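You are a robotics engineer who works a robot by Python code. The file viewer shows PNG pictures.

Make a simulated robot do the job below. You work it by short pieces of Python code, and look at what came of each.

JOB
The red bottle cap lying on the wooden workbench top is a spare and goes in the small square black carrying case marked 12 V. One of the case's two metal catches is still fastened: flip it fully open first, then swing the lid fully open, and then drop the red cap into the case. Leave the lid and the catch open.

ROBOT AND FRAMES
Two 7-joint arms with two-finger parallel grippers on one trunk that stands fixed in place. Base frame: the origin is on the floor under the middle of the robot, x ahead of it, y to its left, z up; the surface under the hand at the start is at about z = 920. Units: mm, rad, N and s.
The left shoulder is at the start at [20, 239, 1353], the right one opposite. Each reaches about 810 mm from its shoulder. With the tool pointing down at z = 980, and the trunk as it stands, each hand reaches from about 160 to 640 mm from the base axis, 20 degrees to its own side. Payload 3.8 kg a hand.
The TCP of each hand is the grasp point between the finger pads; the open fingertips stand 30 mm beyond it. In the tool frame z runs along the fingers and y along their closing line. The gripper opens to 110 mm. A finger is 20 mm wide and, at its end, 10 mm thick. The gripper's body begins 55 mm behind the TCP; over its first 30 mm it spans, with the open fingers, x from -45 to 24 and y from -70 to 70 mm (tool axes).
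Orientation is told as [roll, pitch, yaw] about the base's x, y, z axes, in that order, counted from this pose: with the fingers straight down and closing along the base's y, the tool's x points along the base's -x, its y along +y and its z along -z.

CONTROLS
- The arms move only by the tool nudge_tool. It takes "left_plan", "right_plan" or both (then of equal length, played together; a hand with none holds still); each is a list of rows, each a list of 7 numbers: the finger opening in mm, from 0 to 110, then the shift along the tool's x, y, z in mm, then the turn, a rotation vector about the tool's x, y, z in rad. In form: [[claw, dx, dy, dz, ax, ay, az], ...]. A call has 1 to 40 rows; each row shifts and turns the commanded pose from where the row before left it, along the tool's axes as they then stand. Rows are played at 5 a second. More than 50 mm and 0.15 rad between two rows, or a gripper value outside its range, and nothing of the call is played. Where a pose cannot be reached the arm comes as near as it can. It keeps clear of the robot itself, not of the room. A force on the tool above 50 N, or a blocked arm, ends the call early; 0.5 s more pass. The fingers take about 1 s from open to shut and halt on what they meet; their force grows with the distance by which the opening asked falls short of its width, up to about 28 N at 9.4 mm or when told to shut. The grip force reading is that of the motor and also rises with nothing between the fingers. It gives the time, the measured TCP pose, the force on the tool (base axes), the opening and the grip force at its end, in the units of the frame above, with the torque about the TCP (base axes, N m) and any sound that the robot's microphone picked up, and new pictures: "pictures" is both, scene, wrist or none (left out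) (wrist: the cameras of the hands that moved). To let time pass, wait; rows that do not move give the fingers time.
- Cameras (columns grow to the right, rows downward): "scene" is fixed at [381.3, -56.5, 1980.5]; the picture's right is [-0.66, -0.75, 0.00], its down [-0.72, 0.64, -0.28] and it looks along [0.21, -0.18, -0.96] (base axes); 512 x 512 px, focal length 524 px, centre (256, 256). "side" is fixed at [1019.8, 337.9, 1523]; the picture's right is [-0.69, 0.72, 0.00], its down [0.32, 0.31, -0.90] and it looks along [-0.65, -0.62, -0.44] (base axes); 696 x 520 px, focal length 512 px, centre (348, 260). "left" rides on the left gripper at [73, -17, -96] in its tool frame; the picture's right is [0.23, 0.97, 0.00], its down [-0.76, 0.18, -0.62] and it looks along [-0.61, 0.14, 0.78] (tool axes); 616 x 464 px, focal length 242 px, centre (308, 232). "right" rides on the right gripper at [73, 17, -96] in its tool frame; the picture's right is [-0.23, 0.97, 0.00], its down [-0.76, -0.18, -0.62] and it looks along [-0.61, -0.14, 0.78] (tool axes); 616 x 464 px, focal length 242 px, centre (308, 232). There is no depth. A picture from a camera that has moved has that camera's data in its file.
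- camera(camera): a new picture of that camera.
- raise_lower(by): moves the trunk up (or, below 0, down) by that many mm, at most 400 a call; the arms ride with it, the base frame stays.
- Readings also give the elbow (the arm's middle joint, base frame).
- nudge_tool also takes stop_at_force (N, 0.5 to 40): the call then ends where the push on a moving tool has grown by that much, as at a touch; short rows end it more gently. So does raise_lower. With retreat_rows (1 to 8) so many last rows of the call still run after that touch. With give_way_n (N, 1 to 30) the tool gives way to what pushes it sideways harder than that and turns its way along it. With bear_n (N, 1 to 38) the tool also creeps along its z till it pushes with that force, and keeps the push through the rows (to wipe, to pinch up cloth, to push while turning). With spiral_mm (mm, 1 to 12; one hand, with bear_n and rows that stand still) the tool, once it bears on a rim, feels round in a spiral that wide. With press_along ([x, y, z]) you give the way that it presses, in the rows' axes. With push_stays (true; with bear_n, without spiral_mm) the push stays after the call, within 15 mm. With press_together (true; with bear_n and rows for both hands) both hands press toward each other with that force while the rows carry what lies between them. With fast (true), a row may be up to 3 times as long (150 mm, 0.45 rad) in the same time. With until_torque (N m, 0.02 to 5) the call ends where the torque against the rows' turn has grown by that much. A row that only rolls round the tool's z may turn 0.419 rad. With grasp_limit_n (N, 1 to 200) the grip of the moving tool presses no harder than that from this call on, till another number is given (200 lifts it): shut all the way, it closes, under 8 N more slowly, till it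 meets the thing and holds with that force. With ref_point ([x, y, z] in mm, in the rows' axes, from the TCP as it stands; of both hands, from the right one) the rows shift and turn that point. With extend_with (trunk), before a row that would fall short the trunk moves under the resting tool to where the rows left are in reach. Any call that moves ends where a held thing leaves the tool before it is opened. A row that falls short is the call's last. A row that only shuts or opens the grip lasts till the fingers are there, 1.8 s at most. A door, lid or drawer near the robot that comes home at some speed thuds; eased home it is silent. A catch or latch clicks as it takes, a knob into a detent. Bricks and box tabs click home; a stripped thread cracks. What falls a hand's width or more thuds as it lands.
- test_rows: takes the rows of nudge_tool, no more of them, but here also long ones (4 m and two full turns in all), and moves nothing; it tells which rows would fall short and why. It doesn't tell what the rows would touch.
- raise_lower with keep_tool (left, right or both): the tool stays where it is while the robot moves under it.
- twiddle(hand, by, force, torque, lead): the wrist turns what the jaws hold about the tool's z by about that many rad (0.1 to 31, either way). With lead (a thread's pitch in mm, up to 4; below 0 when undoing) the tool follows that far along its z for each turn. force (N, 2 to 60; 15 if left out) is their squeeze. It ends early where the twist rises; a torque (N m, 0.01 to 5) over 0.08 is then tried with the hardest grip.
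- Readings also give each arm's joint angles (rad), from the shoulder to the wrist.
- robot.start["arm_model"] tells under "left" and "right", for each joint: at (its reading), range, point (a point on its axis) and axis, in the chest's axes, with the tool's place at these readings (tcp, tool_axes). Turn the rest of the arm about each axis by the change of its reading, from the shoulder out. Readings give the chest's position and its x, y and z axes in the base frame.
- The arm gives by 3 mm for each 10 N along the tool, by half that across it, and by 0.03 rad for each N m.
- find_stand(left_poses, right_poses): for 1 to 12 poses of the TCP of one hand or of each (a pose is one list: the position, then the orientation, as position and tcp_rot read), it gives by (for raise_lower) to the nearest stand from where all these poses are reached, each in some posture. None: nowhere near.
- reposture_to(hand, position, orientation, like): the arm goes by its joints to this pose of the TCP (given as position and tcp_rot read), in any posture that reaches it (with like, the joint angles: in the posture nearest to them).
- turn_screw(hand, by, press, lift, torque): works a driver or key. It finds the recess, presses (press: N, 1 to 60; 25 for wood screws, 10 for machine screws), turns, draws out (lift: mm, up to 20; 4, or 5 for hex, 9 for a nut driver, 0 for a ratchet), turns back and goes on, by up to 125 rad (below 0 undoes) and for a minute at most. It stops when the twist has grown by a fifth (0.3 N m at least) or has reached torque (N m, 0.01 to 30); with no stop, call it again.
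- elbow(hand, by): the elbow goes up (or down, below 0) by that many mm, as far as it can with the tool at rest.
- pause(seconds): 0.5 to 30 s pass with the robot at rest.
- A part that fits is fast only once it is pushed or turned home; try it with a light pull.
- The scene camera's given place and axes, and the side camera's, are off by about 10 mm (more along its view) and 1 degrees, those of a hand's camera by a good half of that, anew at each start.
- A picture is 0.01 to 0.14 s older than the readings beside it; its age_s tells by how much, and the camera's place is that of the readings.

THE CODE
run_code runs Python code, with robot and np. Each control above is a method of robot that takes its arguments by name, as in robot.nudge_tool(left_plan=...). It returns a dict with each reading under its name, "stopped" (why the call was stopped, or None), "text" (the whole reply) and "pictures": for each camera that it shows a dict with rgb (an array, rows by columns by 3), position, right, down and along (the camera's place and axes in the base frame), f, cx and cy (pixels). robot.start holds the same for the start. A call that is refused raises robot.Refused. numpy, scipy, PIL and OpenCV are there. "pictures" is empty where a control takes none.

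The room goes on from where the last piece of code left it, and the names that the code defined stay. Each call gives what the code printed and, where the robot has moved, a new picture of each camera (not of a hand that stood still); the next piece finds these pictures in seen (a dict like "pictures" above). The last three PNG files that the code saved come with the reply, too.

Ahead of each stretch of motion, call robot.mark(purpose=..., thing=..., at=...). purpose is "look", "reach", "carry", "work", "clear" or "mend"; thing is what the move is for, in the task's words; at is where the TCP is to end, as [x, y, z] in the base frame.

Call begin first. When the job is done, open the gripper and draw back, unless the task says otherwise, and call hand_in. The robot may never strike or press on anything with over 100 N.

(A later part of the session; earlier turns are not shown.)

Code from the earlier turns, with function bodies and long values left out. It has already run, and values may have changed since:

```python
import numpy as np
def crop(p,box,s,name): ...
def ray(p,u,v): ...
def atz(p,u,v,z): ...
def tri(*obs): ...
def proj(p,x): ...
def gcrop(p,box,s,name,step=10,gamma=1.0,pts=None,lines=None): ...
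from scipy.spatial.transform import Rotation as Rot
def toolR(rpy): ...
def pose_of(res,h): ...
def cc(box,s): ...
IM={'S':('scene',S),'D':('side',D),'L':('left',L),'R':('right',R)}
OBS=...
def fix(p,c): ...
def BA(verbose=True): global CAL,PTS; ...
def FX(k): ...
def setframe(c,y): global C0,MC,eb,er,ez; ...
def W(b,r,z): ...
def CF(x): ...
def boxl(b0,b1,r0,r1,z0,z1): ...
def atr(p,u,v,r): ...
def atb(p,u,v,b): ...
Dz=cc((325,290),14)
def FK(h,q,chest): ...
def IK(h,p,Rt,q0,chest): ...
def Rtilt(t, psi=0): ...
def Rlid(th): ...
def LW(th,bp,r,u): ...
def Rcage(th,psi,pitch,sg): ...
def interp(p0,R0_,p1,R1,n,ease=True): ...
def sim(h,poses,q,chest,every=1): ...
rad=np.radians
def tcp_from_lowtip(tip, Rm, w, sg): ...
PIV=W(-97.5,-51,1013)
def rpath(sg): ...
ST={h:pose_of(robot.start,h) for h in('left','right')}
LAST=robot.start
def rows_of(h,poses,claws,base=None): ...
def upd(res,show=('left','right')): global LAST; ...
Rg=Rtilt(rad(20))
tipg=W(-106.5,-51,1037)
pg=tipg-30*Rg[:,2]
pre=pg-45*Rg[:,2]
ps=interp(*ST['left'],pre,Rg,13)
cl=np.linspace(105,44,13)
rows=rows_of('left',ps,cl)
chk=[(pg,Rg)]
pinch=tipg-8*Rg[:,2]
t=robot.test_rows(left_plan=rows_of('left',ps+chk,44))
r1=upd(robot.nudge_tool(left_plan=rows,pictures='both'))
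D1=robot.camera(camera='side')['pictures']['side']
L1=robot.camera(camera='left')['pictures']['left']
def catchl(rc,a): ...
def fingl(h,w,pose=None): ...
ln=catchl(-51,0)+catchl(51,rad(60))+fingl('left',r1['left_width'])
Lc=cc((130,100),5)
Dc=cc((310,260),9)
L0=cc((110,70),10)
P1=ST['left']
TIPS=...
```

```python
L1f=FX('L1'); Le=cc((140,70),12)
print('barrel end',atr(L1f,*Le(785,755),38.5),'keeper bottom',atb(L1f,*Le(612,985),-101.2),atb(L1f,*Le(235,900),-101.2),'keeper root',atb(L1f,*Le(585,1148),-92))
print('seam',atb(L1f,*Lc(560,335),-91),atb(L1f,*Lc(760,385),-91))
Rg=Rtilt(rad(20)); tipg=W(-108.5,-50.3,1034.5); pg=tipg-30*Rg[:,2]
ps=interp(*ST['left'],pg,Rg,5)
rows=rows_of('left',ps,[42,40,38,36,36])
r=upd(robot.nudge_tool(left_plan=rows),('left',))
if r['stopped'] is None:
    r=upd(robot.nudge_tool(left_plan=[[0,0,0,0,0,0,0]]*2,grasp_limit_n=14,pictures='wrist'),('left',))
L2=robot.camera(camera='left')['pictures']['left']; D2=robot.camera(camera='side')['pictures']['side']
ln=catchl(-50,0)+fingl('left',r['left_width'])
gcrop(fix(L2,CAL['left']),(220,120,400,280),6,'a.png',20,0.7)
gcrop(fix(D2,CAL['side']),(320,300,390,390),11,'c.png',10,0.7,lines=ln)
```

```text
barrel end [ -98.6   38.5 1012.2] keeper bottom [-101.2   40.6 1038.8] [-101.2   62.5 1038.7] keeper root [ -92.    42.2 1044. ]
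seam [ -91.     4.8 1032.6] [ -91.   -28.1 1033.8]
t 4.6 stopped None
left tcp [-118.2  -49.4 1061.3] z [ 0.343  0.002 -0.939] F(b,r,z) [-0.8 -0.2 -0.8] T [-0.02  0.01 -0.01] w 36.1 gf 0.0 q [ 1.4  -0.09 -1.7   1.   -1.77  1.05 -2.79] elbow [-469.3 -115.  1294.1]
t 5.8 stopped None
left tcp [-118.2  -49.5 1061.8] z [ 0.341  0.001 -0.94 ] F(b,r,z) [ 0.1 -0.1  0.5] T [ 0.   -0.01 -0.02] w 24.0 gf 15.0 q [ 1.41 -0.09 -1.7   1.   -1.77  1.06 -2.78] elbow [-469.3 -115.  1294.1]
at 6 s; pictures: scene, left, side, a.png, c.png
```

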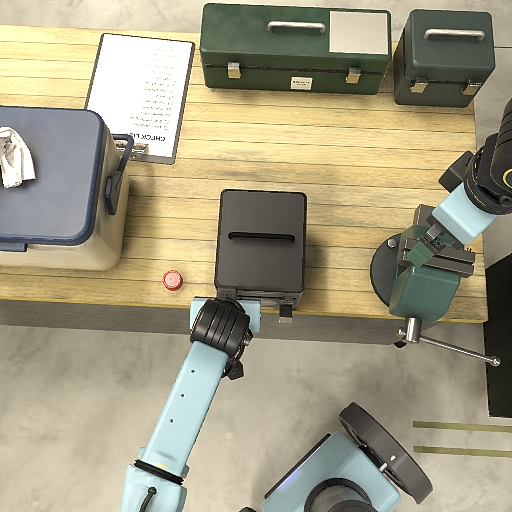

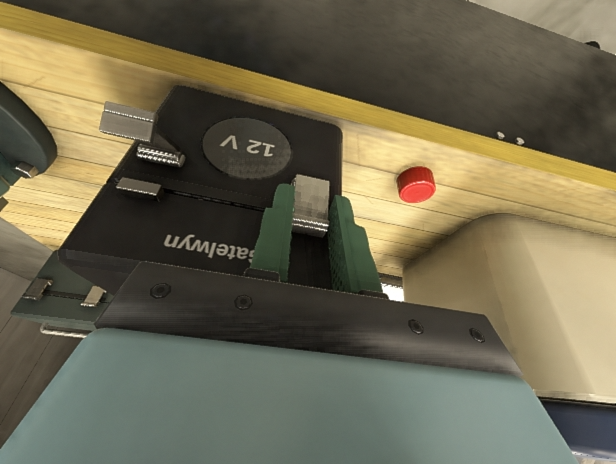

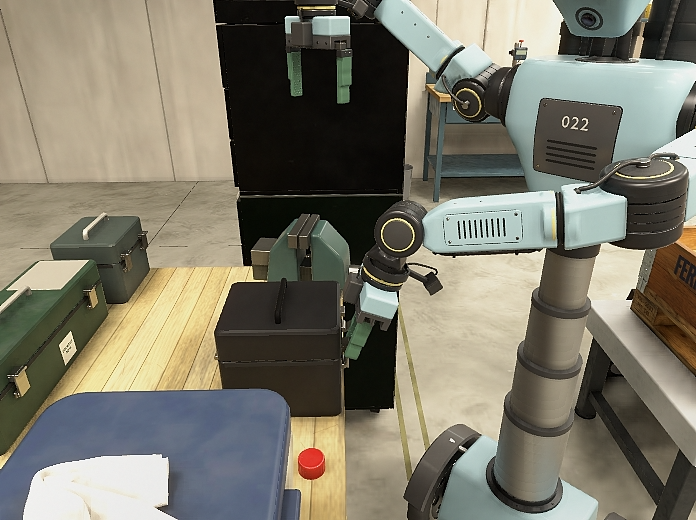

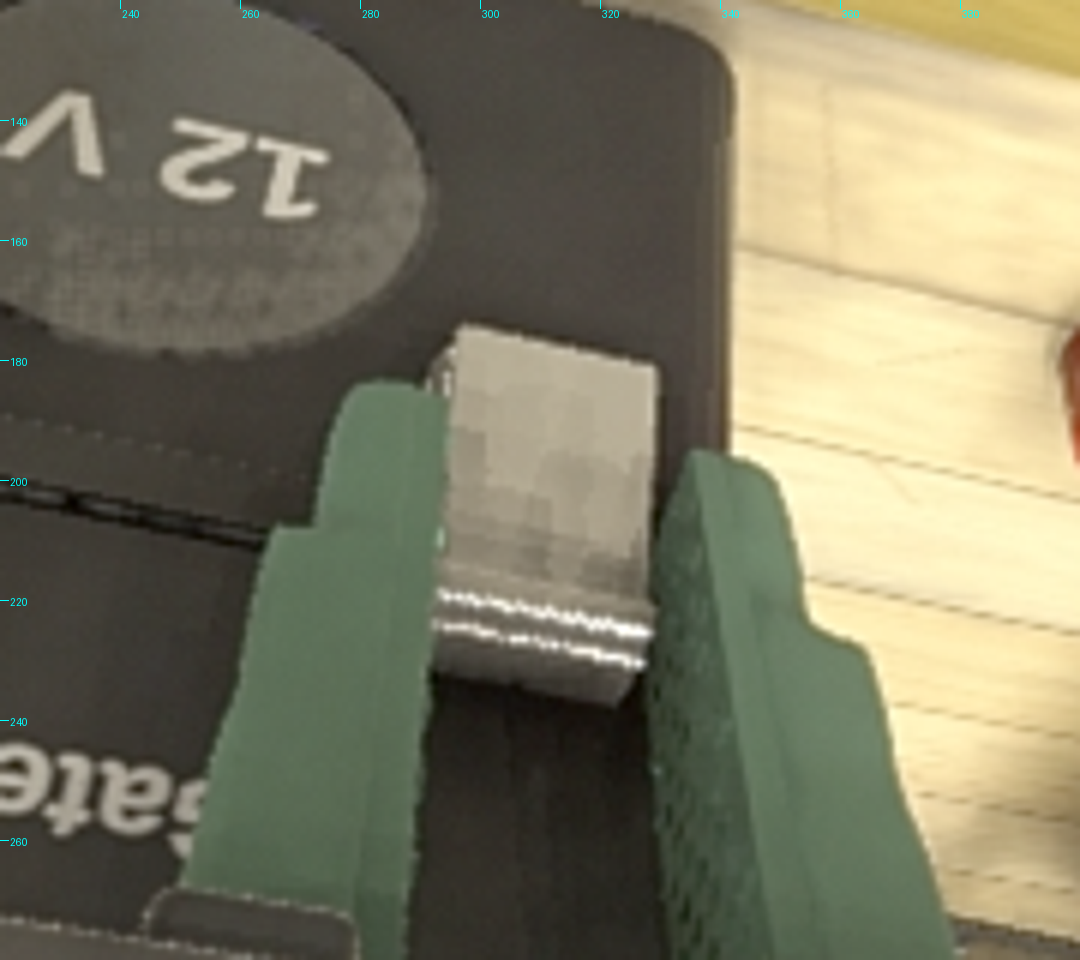

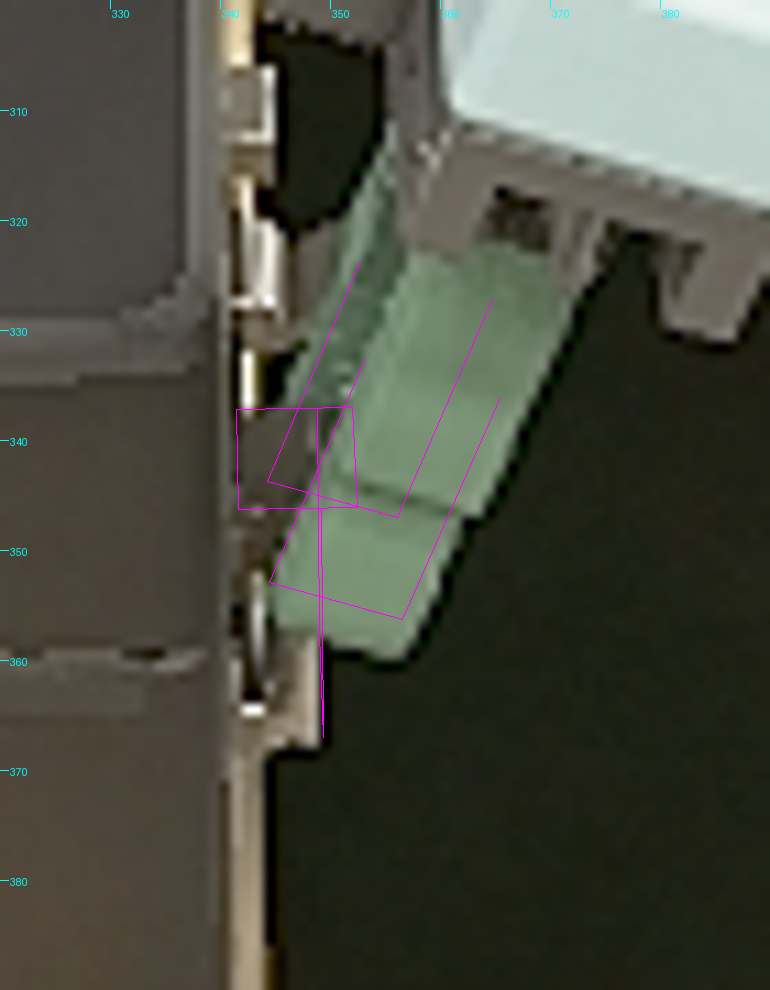

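```python
PIV=W(-98,-49.5,1012.3); pin0=W(-105.5,-49.5,1044.5)
pG,RG=ST['left']; pin_t=RG.T@(pin0-pG)
def catch_pose(a,ta):
    Rk=Rlid(-rad(ta))@RG; x=PIV+Rlid(-rad(a))@(pin0-PIV)
    return x-Rk@pin_t,Rk
robot.mark(purpose='work',thing='fastened metal catch',at=[float(v) for v in catch_pose(60,42)[0]])
ps=[catch_pose(a,a) for a in(2,5,9,13,17,21,25)]
r=upd(robot.nudge_tool(left_plan=rows_of('left',ps,0),stop_at_force=8),('left',))
print('aim',CF(ps[-1][0]))
def lookL(a,name=''):
    global L2,D2
    L2=robot.camera(camera='left')['pictures']['left']; D2=robot.camera(camera='side')['pictures']['side']
    gcrop(fix(L2,CAL['left']),(80,80,420,300),4,'a.png',20,0.7)
    gcrop(fix(D2,CAL['side']),(310,290,410,400),10,'c.png',10,0.7,lines=catchl(-50,rad(a)))
lookL(25)
```

```text
t 7.6 stopped None
left tcp [-137.6  -50.2 1048.9] z [ 0.715 -0.001 -0.7  ] F(b,r,z) [1.1 0.6 1.3] T [-0.01  0.06  0.04] w 24.0 gf 14.5 q [ 1.3   0.18 -1.74  1.44 -2.42  0.7  -2.27] elbow [-533.1 -169.6 1259.1]
aim [-137.3  -49.5 1048.6]
at 8 s; pictures: scene, left, side, a.png, c.png
```

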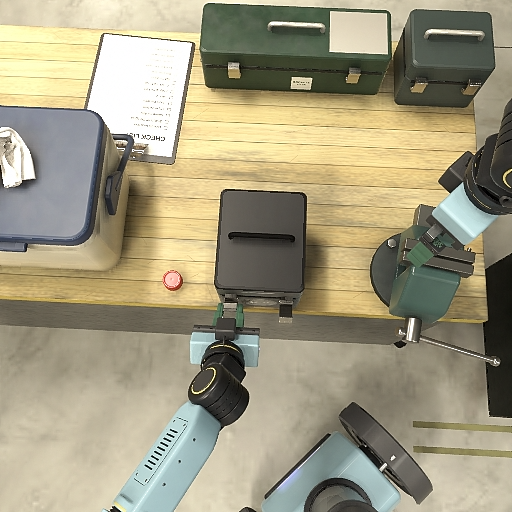

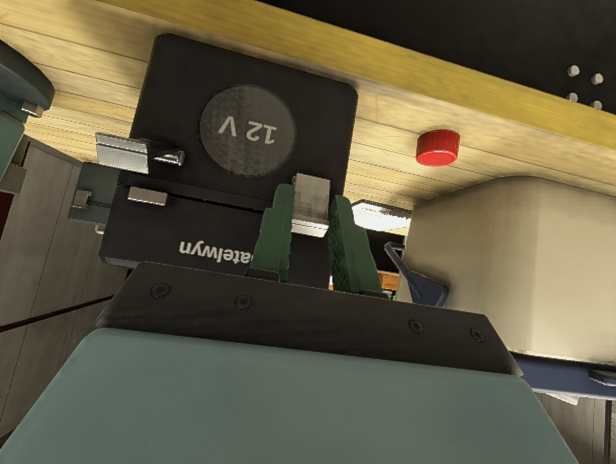

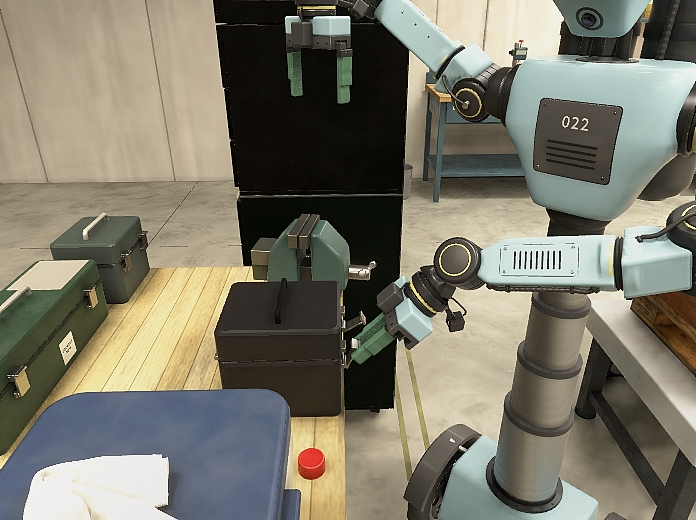

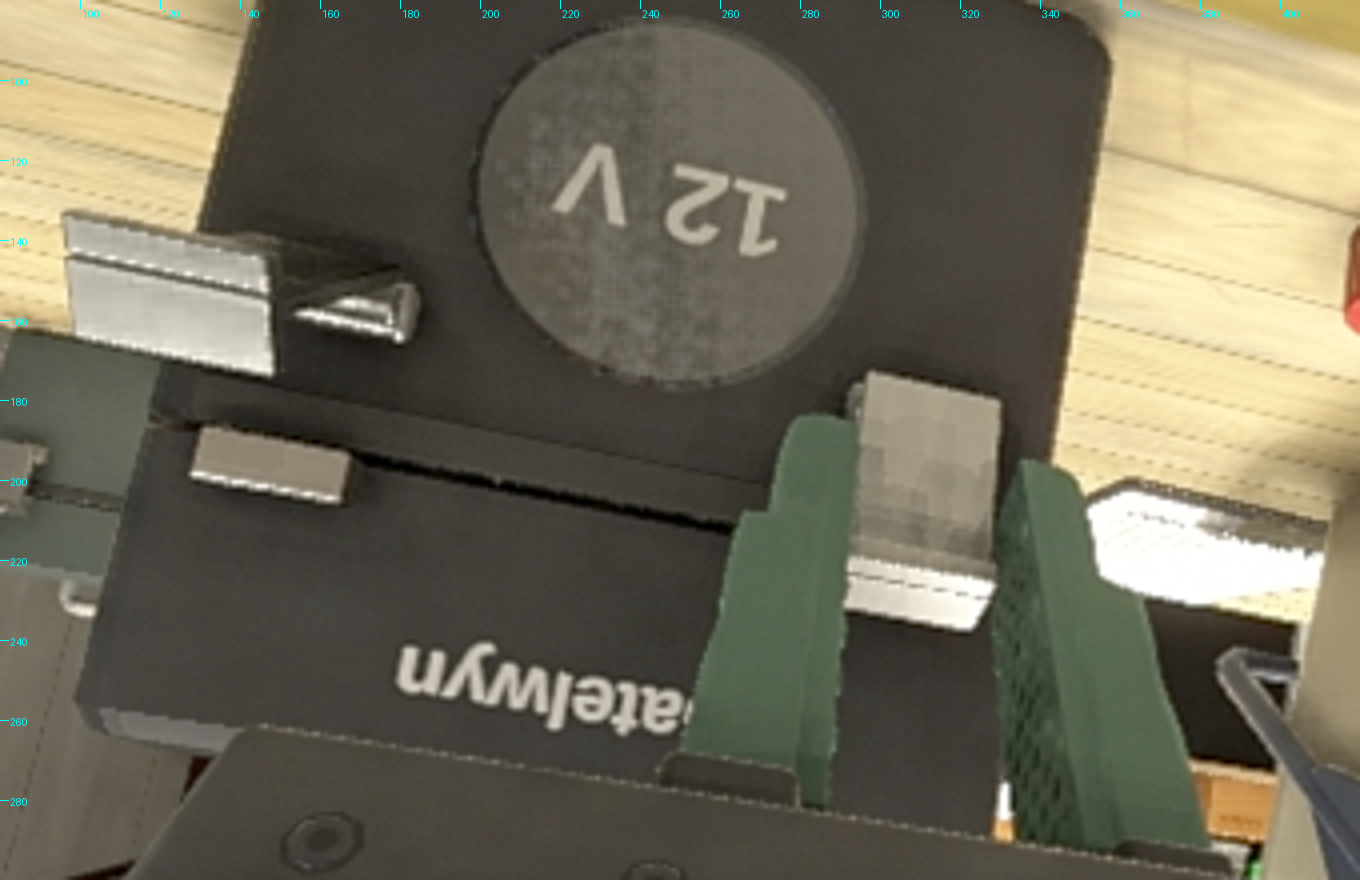

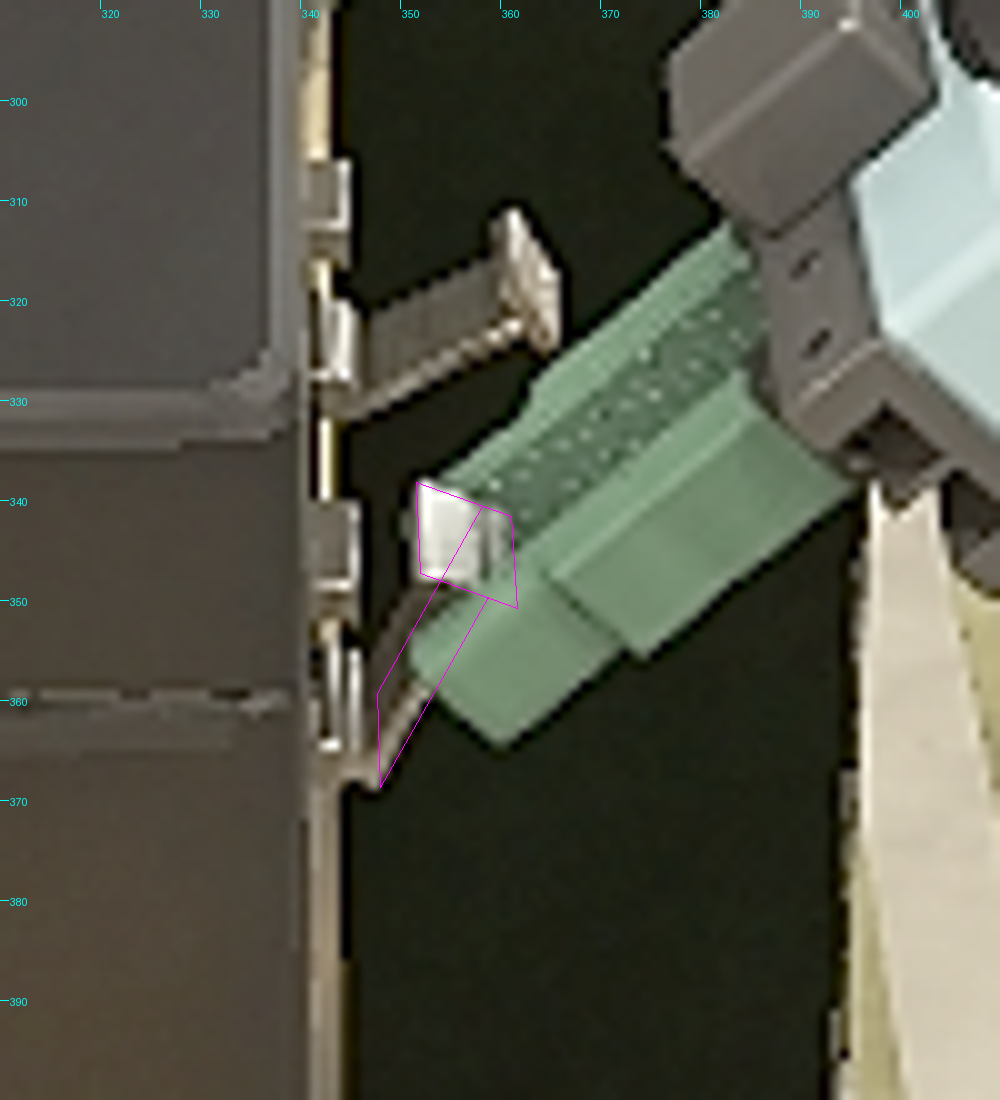

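```python
def ta(a): return 25+(min(a,60)-25)*0.5+max(0,a-60)*0.2
ps=[catch_pose(a,ta(a)) for a in(29,34,40,46,51,55,57)]
ps2=[catch_pose(a,ta(a)) for a in np.arange(58.5,72,1.5)]
t=robot.test_rows(left_plan=rows_of('left',ps+ps2,0)); print(t['text'])
if 'every row' in t['text']:
    r=upd(robot.nudge_tool(left_plan=rows_of('left',ps,0),stop_at_force=7),('left',))
    print('aim',CF(ps[-1][0]))
    if r['stopped'] is None:
        r=upd(robot.nudge_tool(left_plan=rows_of('left',ps2,0),stop_at_force=3),('left',))
    x=ST['left'][0]+ST['left'][1]@pin_t; v=MC.T@(x-PIV); v0=MC.T@(pin0-PIV)
    ang=np.degrees(np.arctan2(-v[0],v[2])-np.arctan2(-v0[0],v0[2])); print('angle',ang,np.hypot(v[0],v[2]),np.hypot(v0[0],v0[2]))
    lookL(ang)
```

```text
every row is in reach
t 9.5 stopped stopped in row 7 (left hand): the force on the tool changed by as much as was asked; the commanded pose now lies on the row's line, as far along as the tool got
left tcp [-147.9  -49.6 1033. ] z [ 0.839  0.001 -0.544] F(b,r,z) [-1.8  1.1 -1.4] T [ 0.04 -0.04 -0.07] w 24.0 gf 14.6 q [ 1.09  0.26 -1.61  1.52 -2.84  0.62 -2.14] elbow [-572.9 -171.4 1203.4]
aim [-150.   -49.5 1028.3]
angle 50.4466101741884 32.76401908233687 33.06191162047353
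at 9 s; pictures: scene, left, side, a.png, c.png
```

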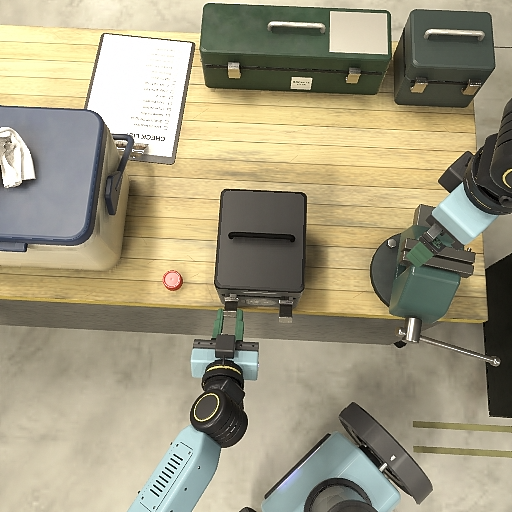

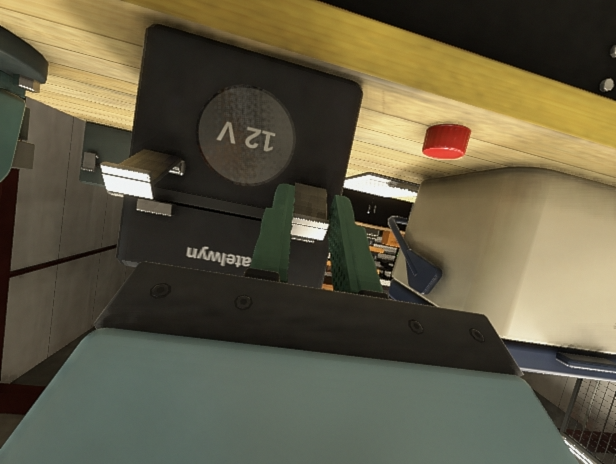

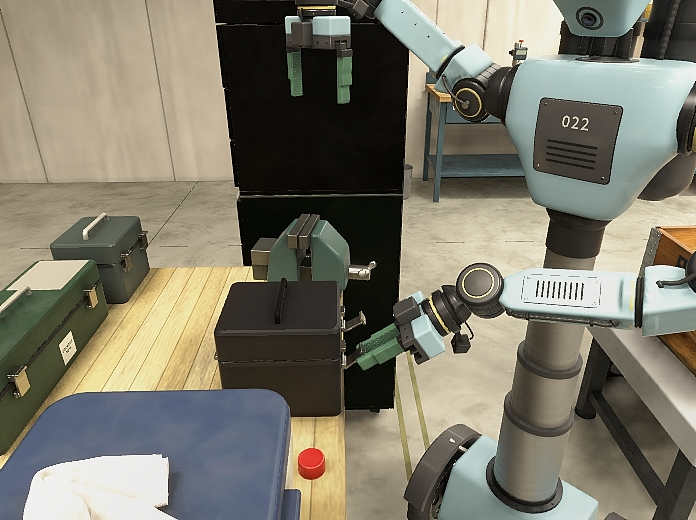

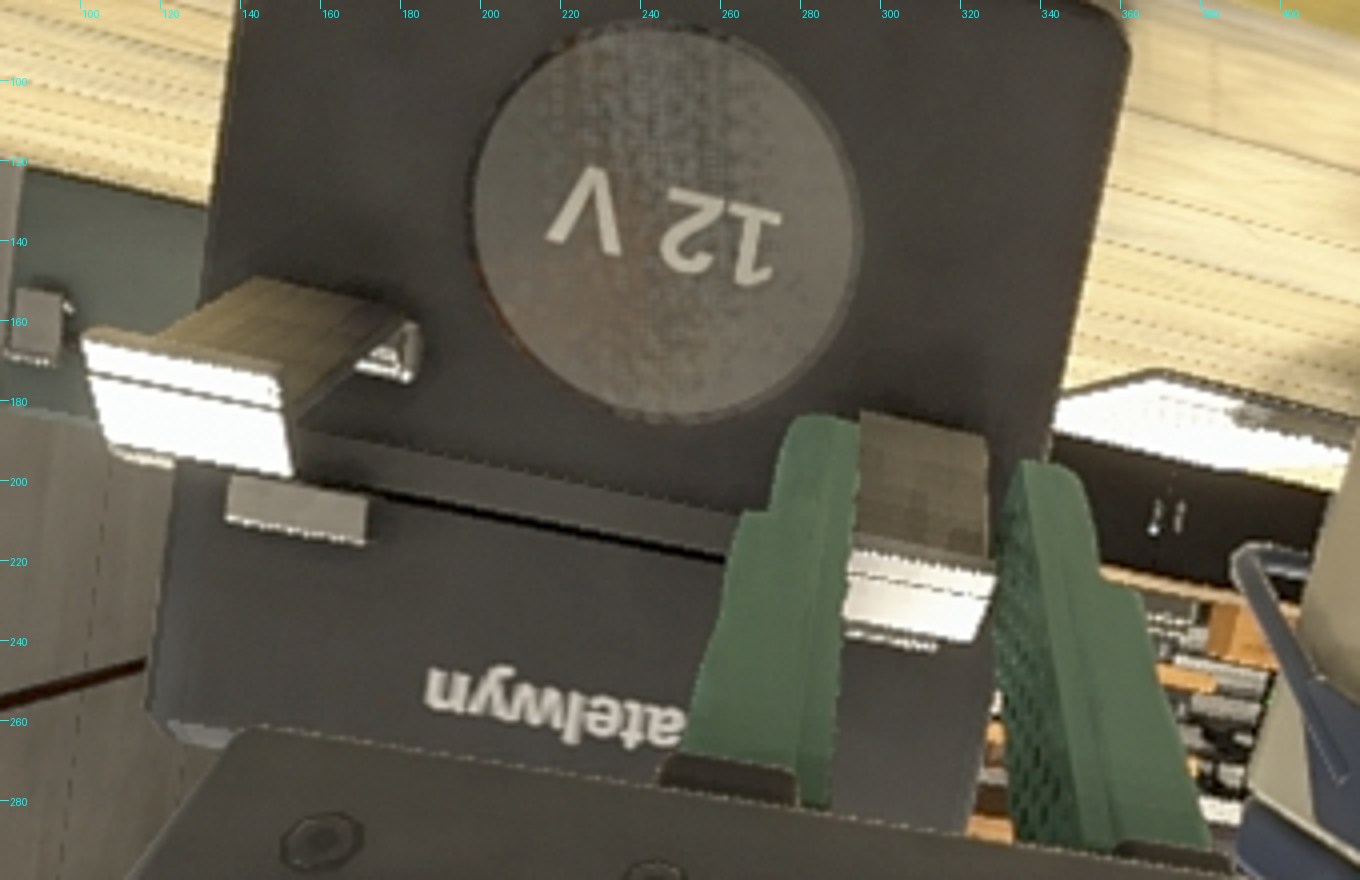

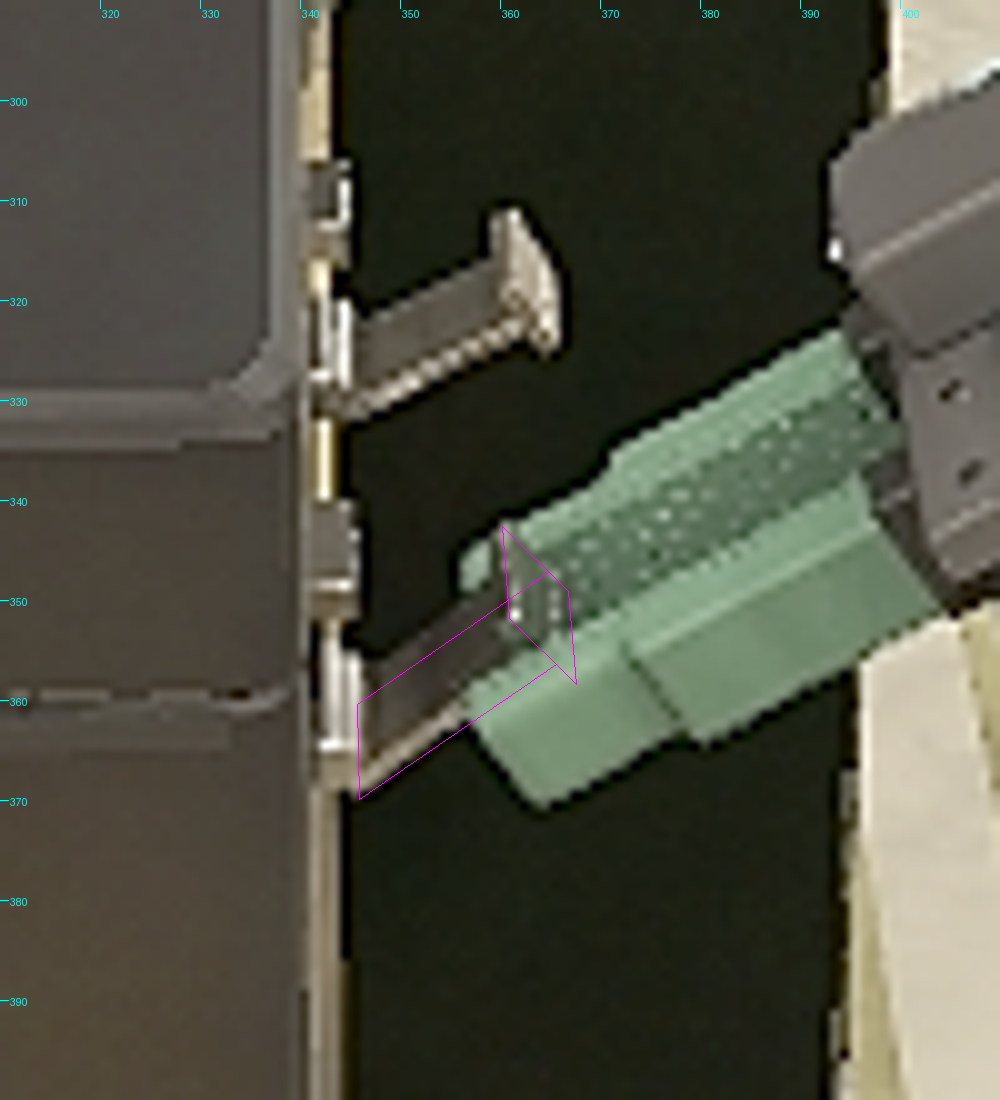

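```python
def rigid(a,base):
    p,Rm=base; return PIV+Rlid(-rad(a))@(p-PIV),Rlid(-rad(a))@Rm
B0=ST['left']
ps=[rigid(a,B0) for a in (2,4,6,8,9.5,11,12.5,14,15.5,17,18.5,20)]
t=robot.test_rows(left_plan=rows_of('left',ps,0)); print(t['text'])
def cang():
    x=ST['left'][0]+ST['left'][1]@pin_t; v=MC.T@(x-PIV); v0=MC.T@(pin0-PIV)
    ang=np.degrees(np.arctan2(-v[0],v[2])-np.arctan2(-v0[0],v0[2])); print('angle',ang,np.hypot(v[0],v[2]),np.hypot(v0[0],v0[2])); return ang
if 'every row' in t['text']:
    r=upd(robot.nudge_tool(left_plan=rows_of('left',ps,0),stop_at_force=6,grasp_limit_n=9),('left',))
    lookL(cang())
```

```text
every row is in reach
t 12.5 stopped stopped in row 12 (left hand): the force on the tool changed by as much as was asked; the commanded pose now lies on the row's line, as far along as the tool got
left tcp [-152.5  -48.9 1020.3] z [ 0.969 -0.003 -0.246] F(b,r,z) [0.4 0.1 1.1] T [0.03 0.06 0.05] w 24.0 gf 8.8 q [ 0.44  0.12 -0.87  1.45 -2.88  0.34 -2.99] elbow [-634.3  -50.7 1068.2]
angle 61.94370963812672 34.144691533092036 33.06191162047353
at 12 s; pictures: scene, left, side, a.png, c.png
```

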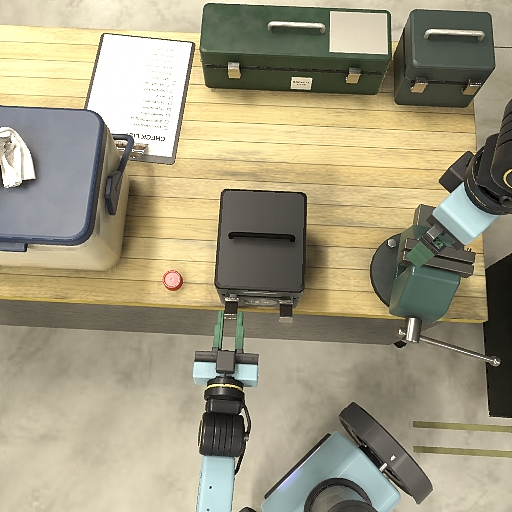

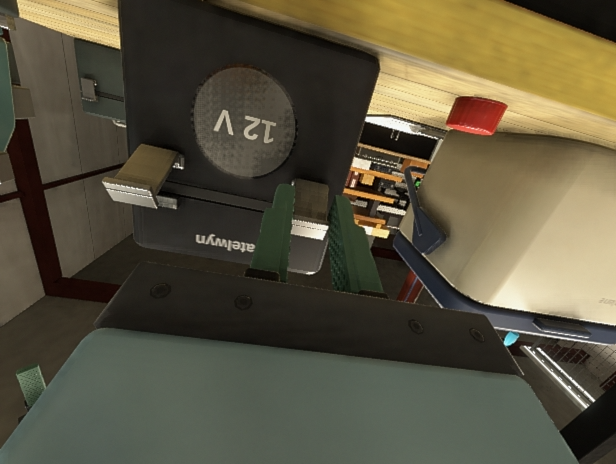

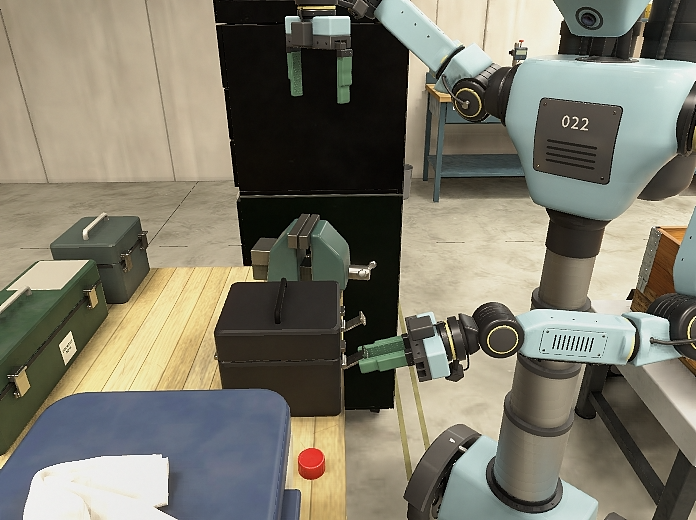

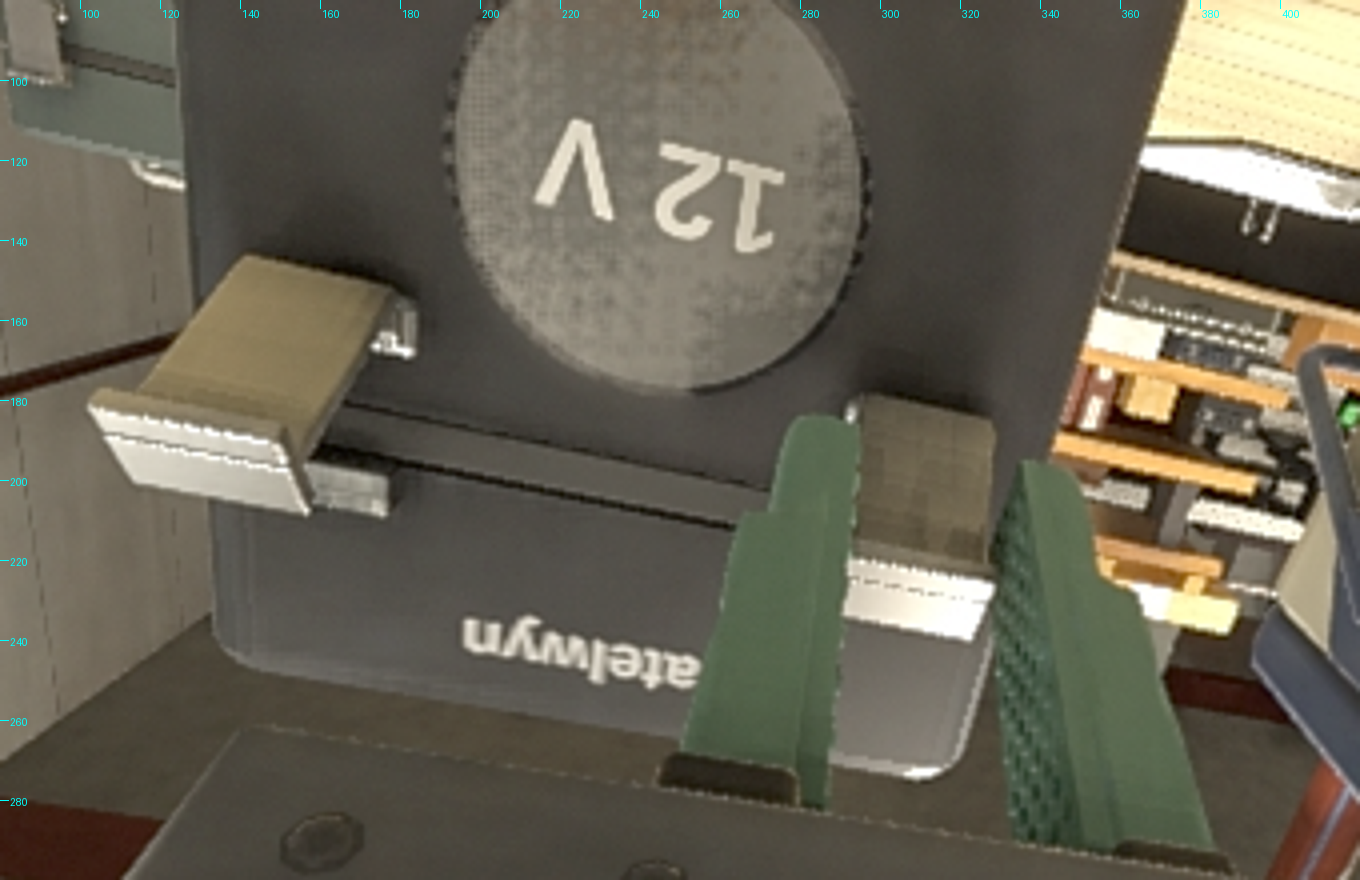

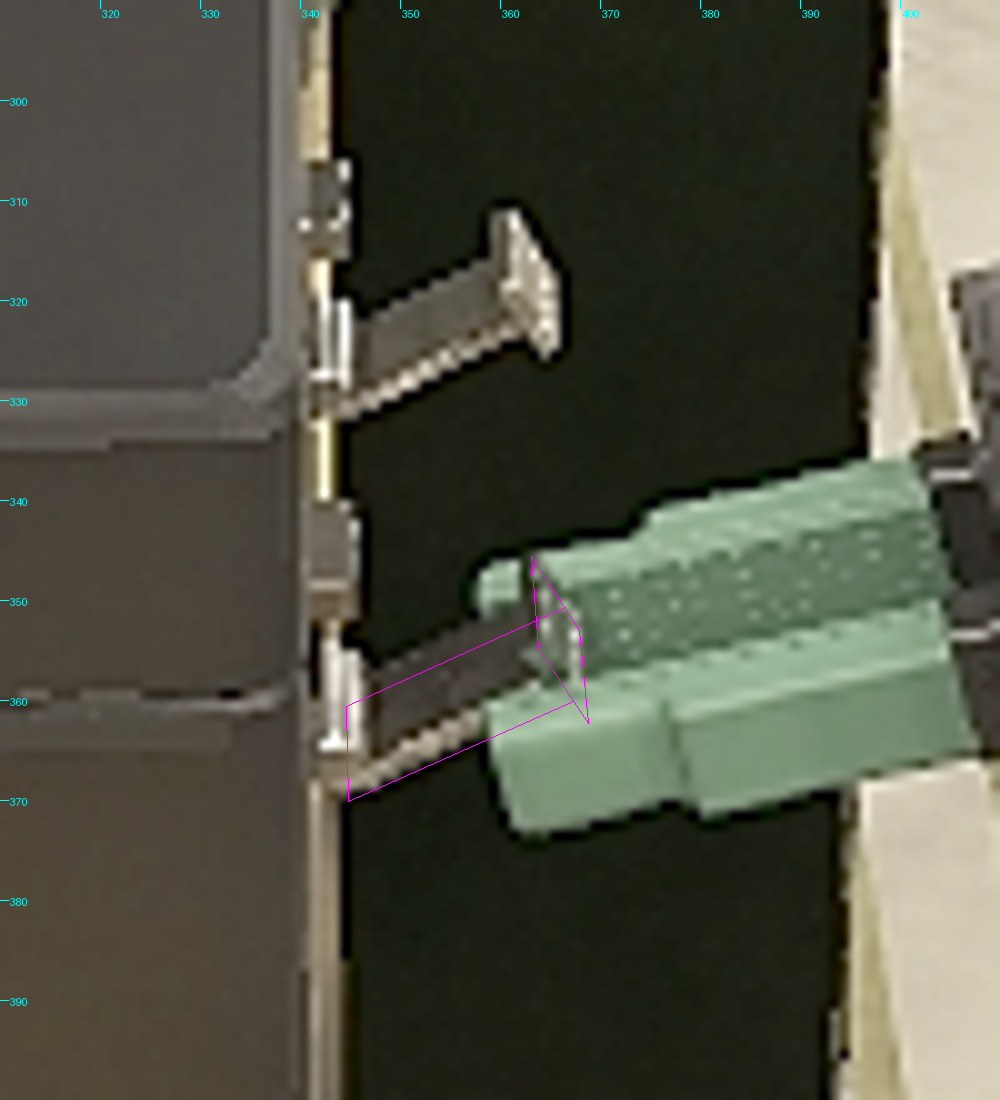

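```python
p,Rm=ST['left']; tg=-0.26*eb-0.966*ez
x0=p+Rm@pin_t
ps=[]
for k in range(1,7):
    Rk=Rlid(rad(0.15*k))@Rm; ps.append((x0+tg*0.8*k-Rk@pin_t,Rk))
t=robot.test_rows(left_plan=rows_of('left',ps,0)); print(t['text'])
r=upd(robot.nudge_tool(left_plan=rows_of('left',ps,0),stop_at_force=4),('left',))
print('moved along tangent',(ST['left'][0]+ST['left'][1]@pin_t-x0)@tg)
lookL(cang())
```

```text
every row is in reach
t 14.2 stopped stopped in row 6 (left hand): the force on the tool changed by as much as was asked; the commanded pose now lies on the row's line, as far along as the tool got
left tcp [-152.5  -49.  1020. ] z [ 0.969 -0.    -0.247] F(b,r,z) [0.7 0.4 0.5] T [-0.06 -0.   -0.05] w 23.9 gf 8.2 q [ 0.44  0.12 -0.87  1.45 -2.88  0.33 -2.99] elbow [-633.   -54.4 1071.5]
moved along tangent 0.32866387884423287
angle 62.49529896141159 34.130702179828006 33.06191162047353
at 14 s; pictures: scene, side, a.png, c.png
```

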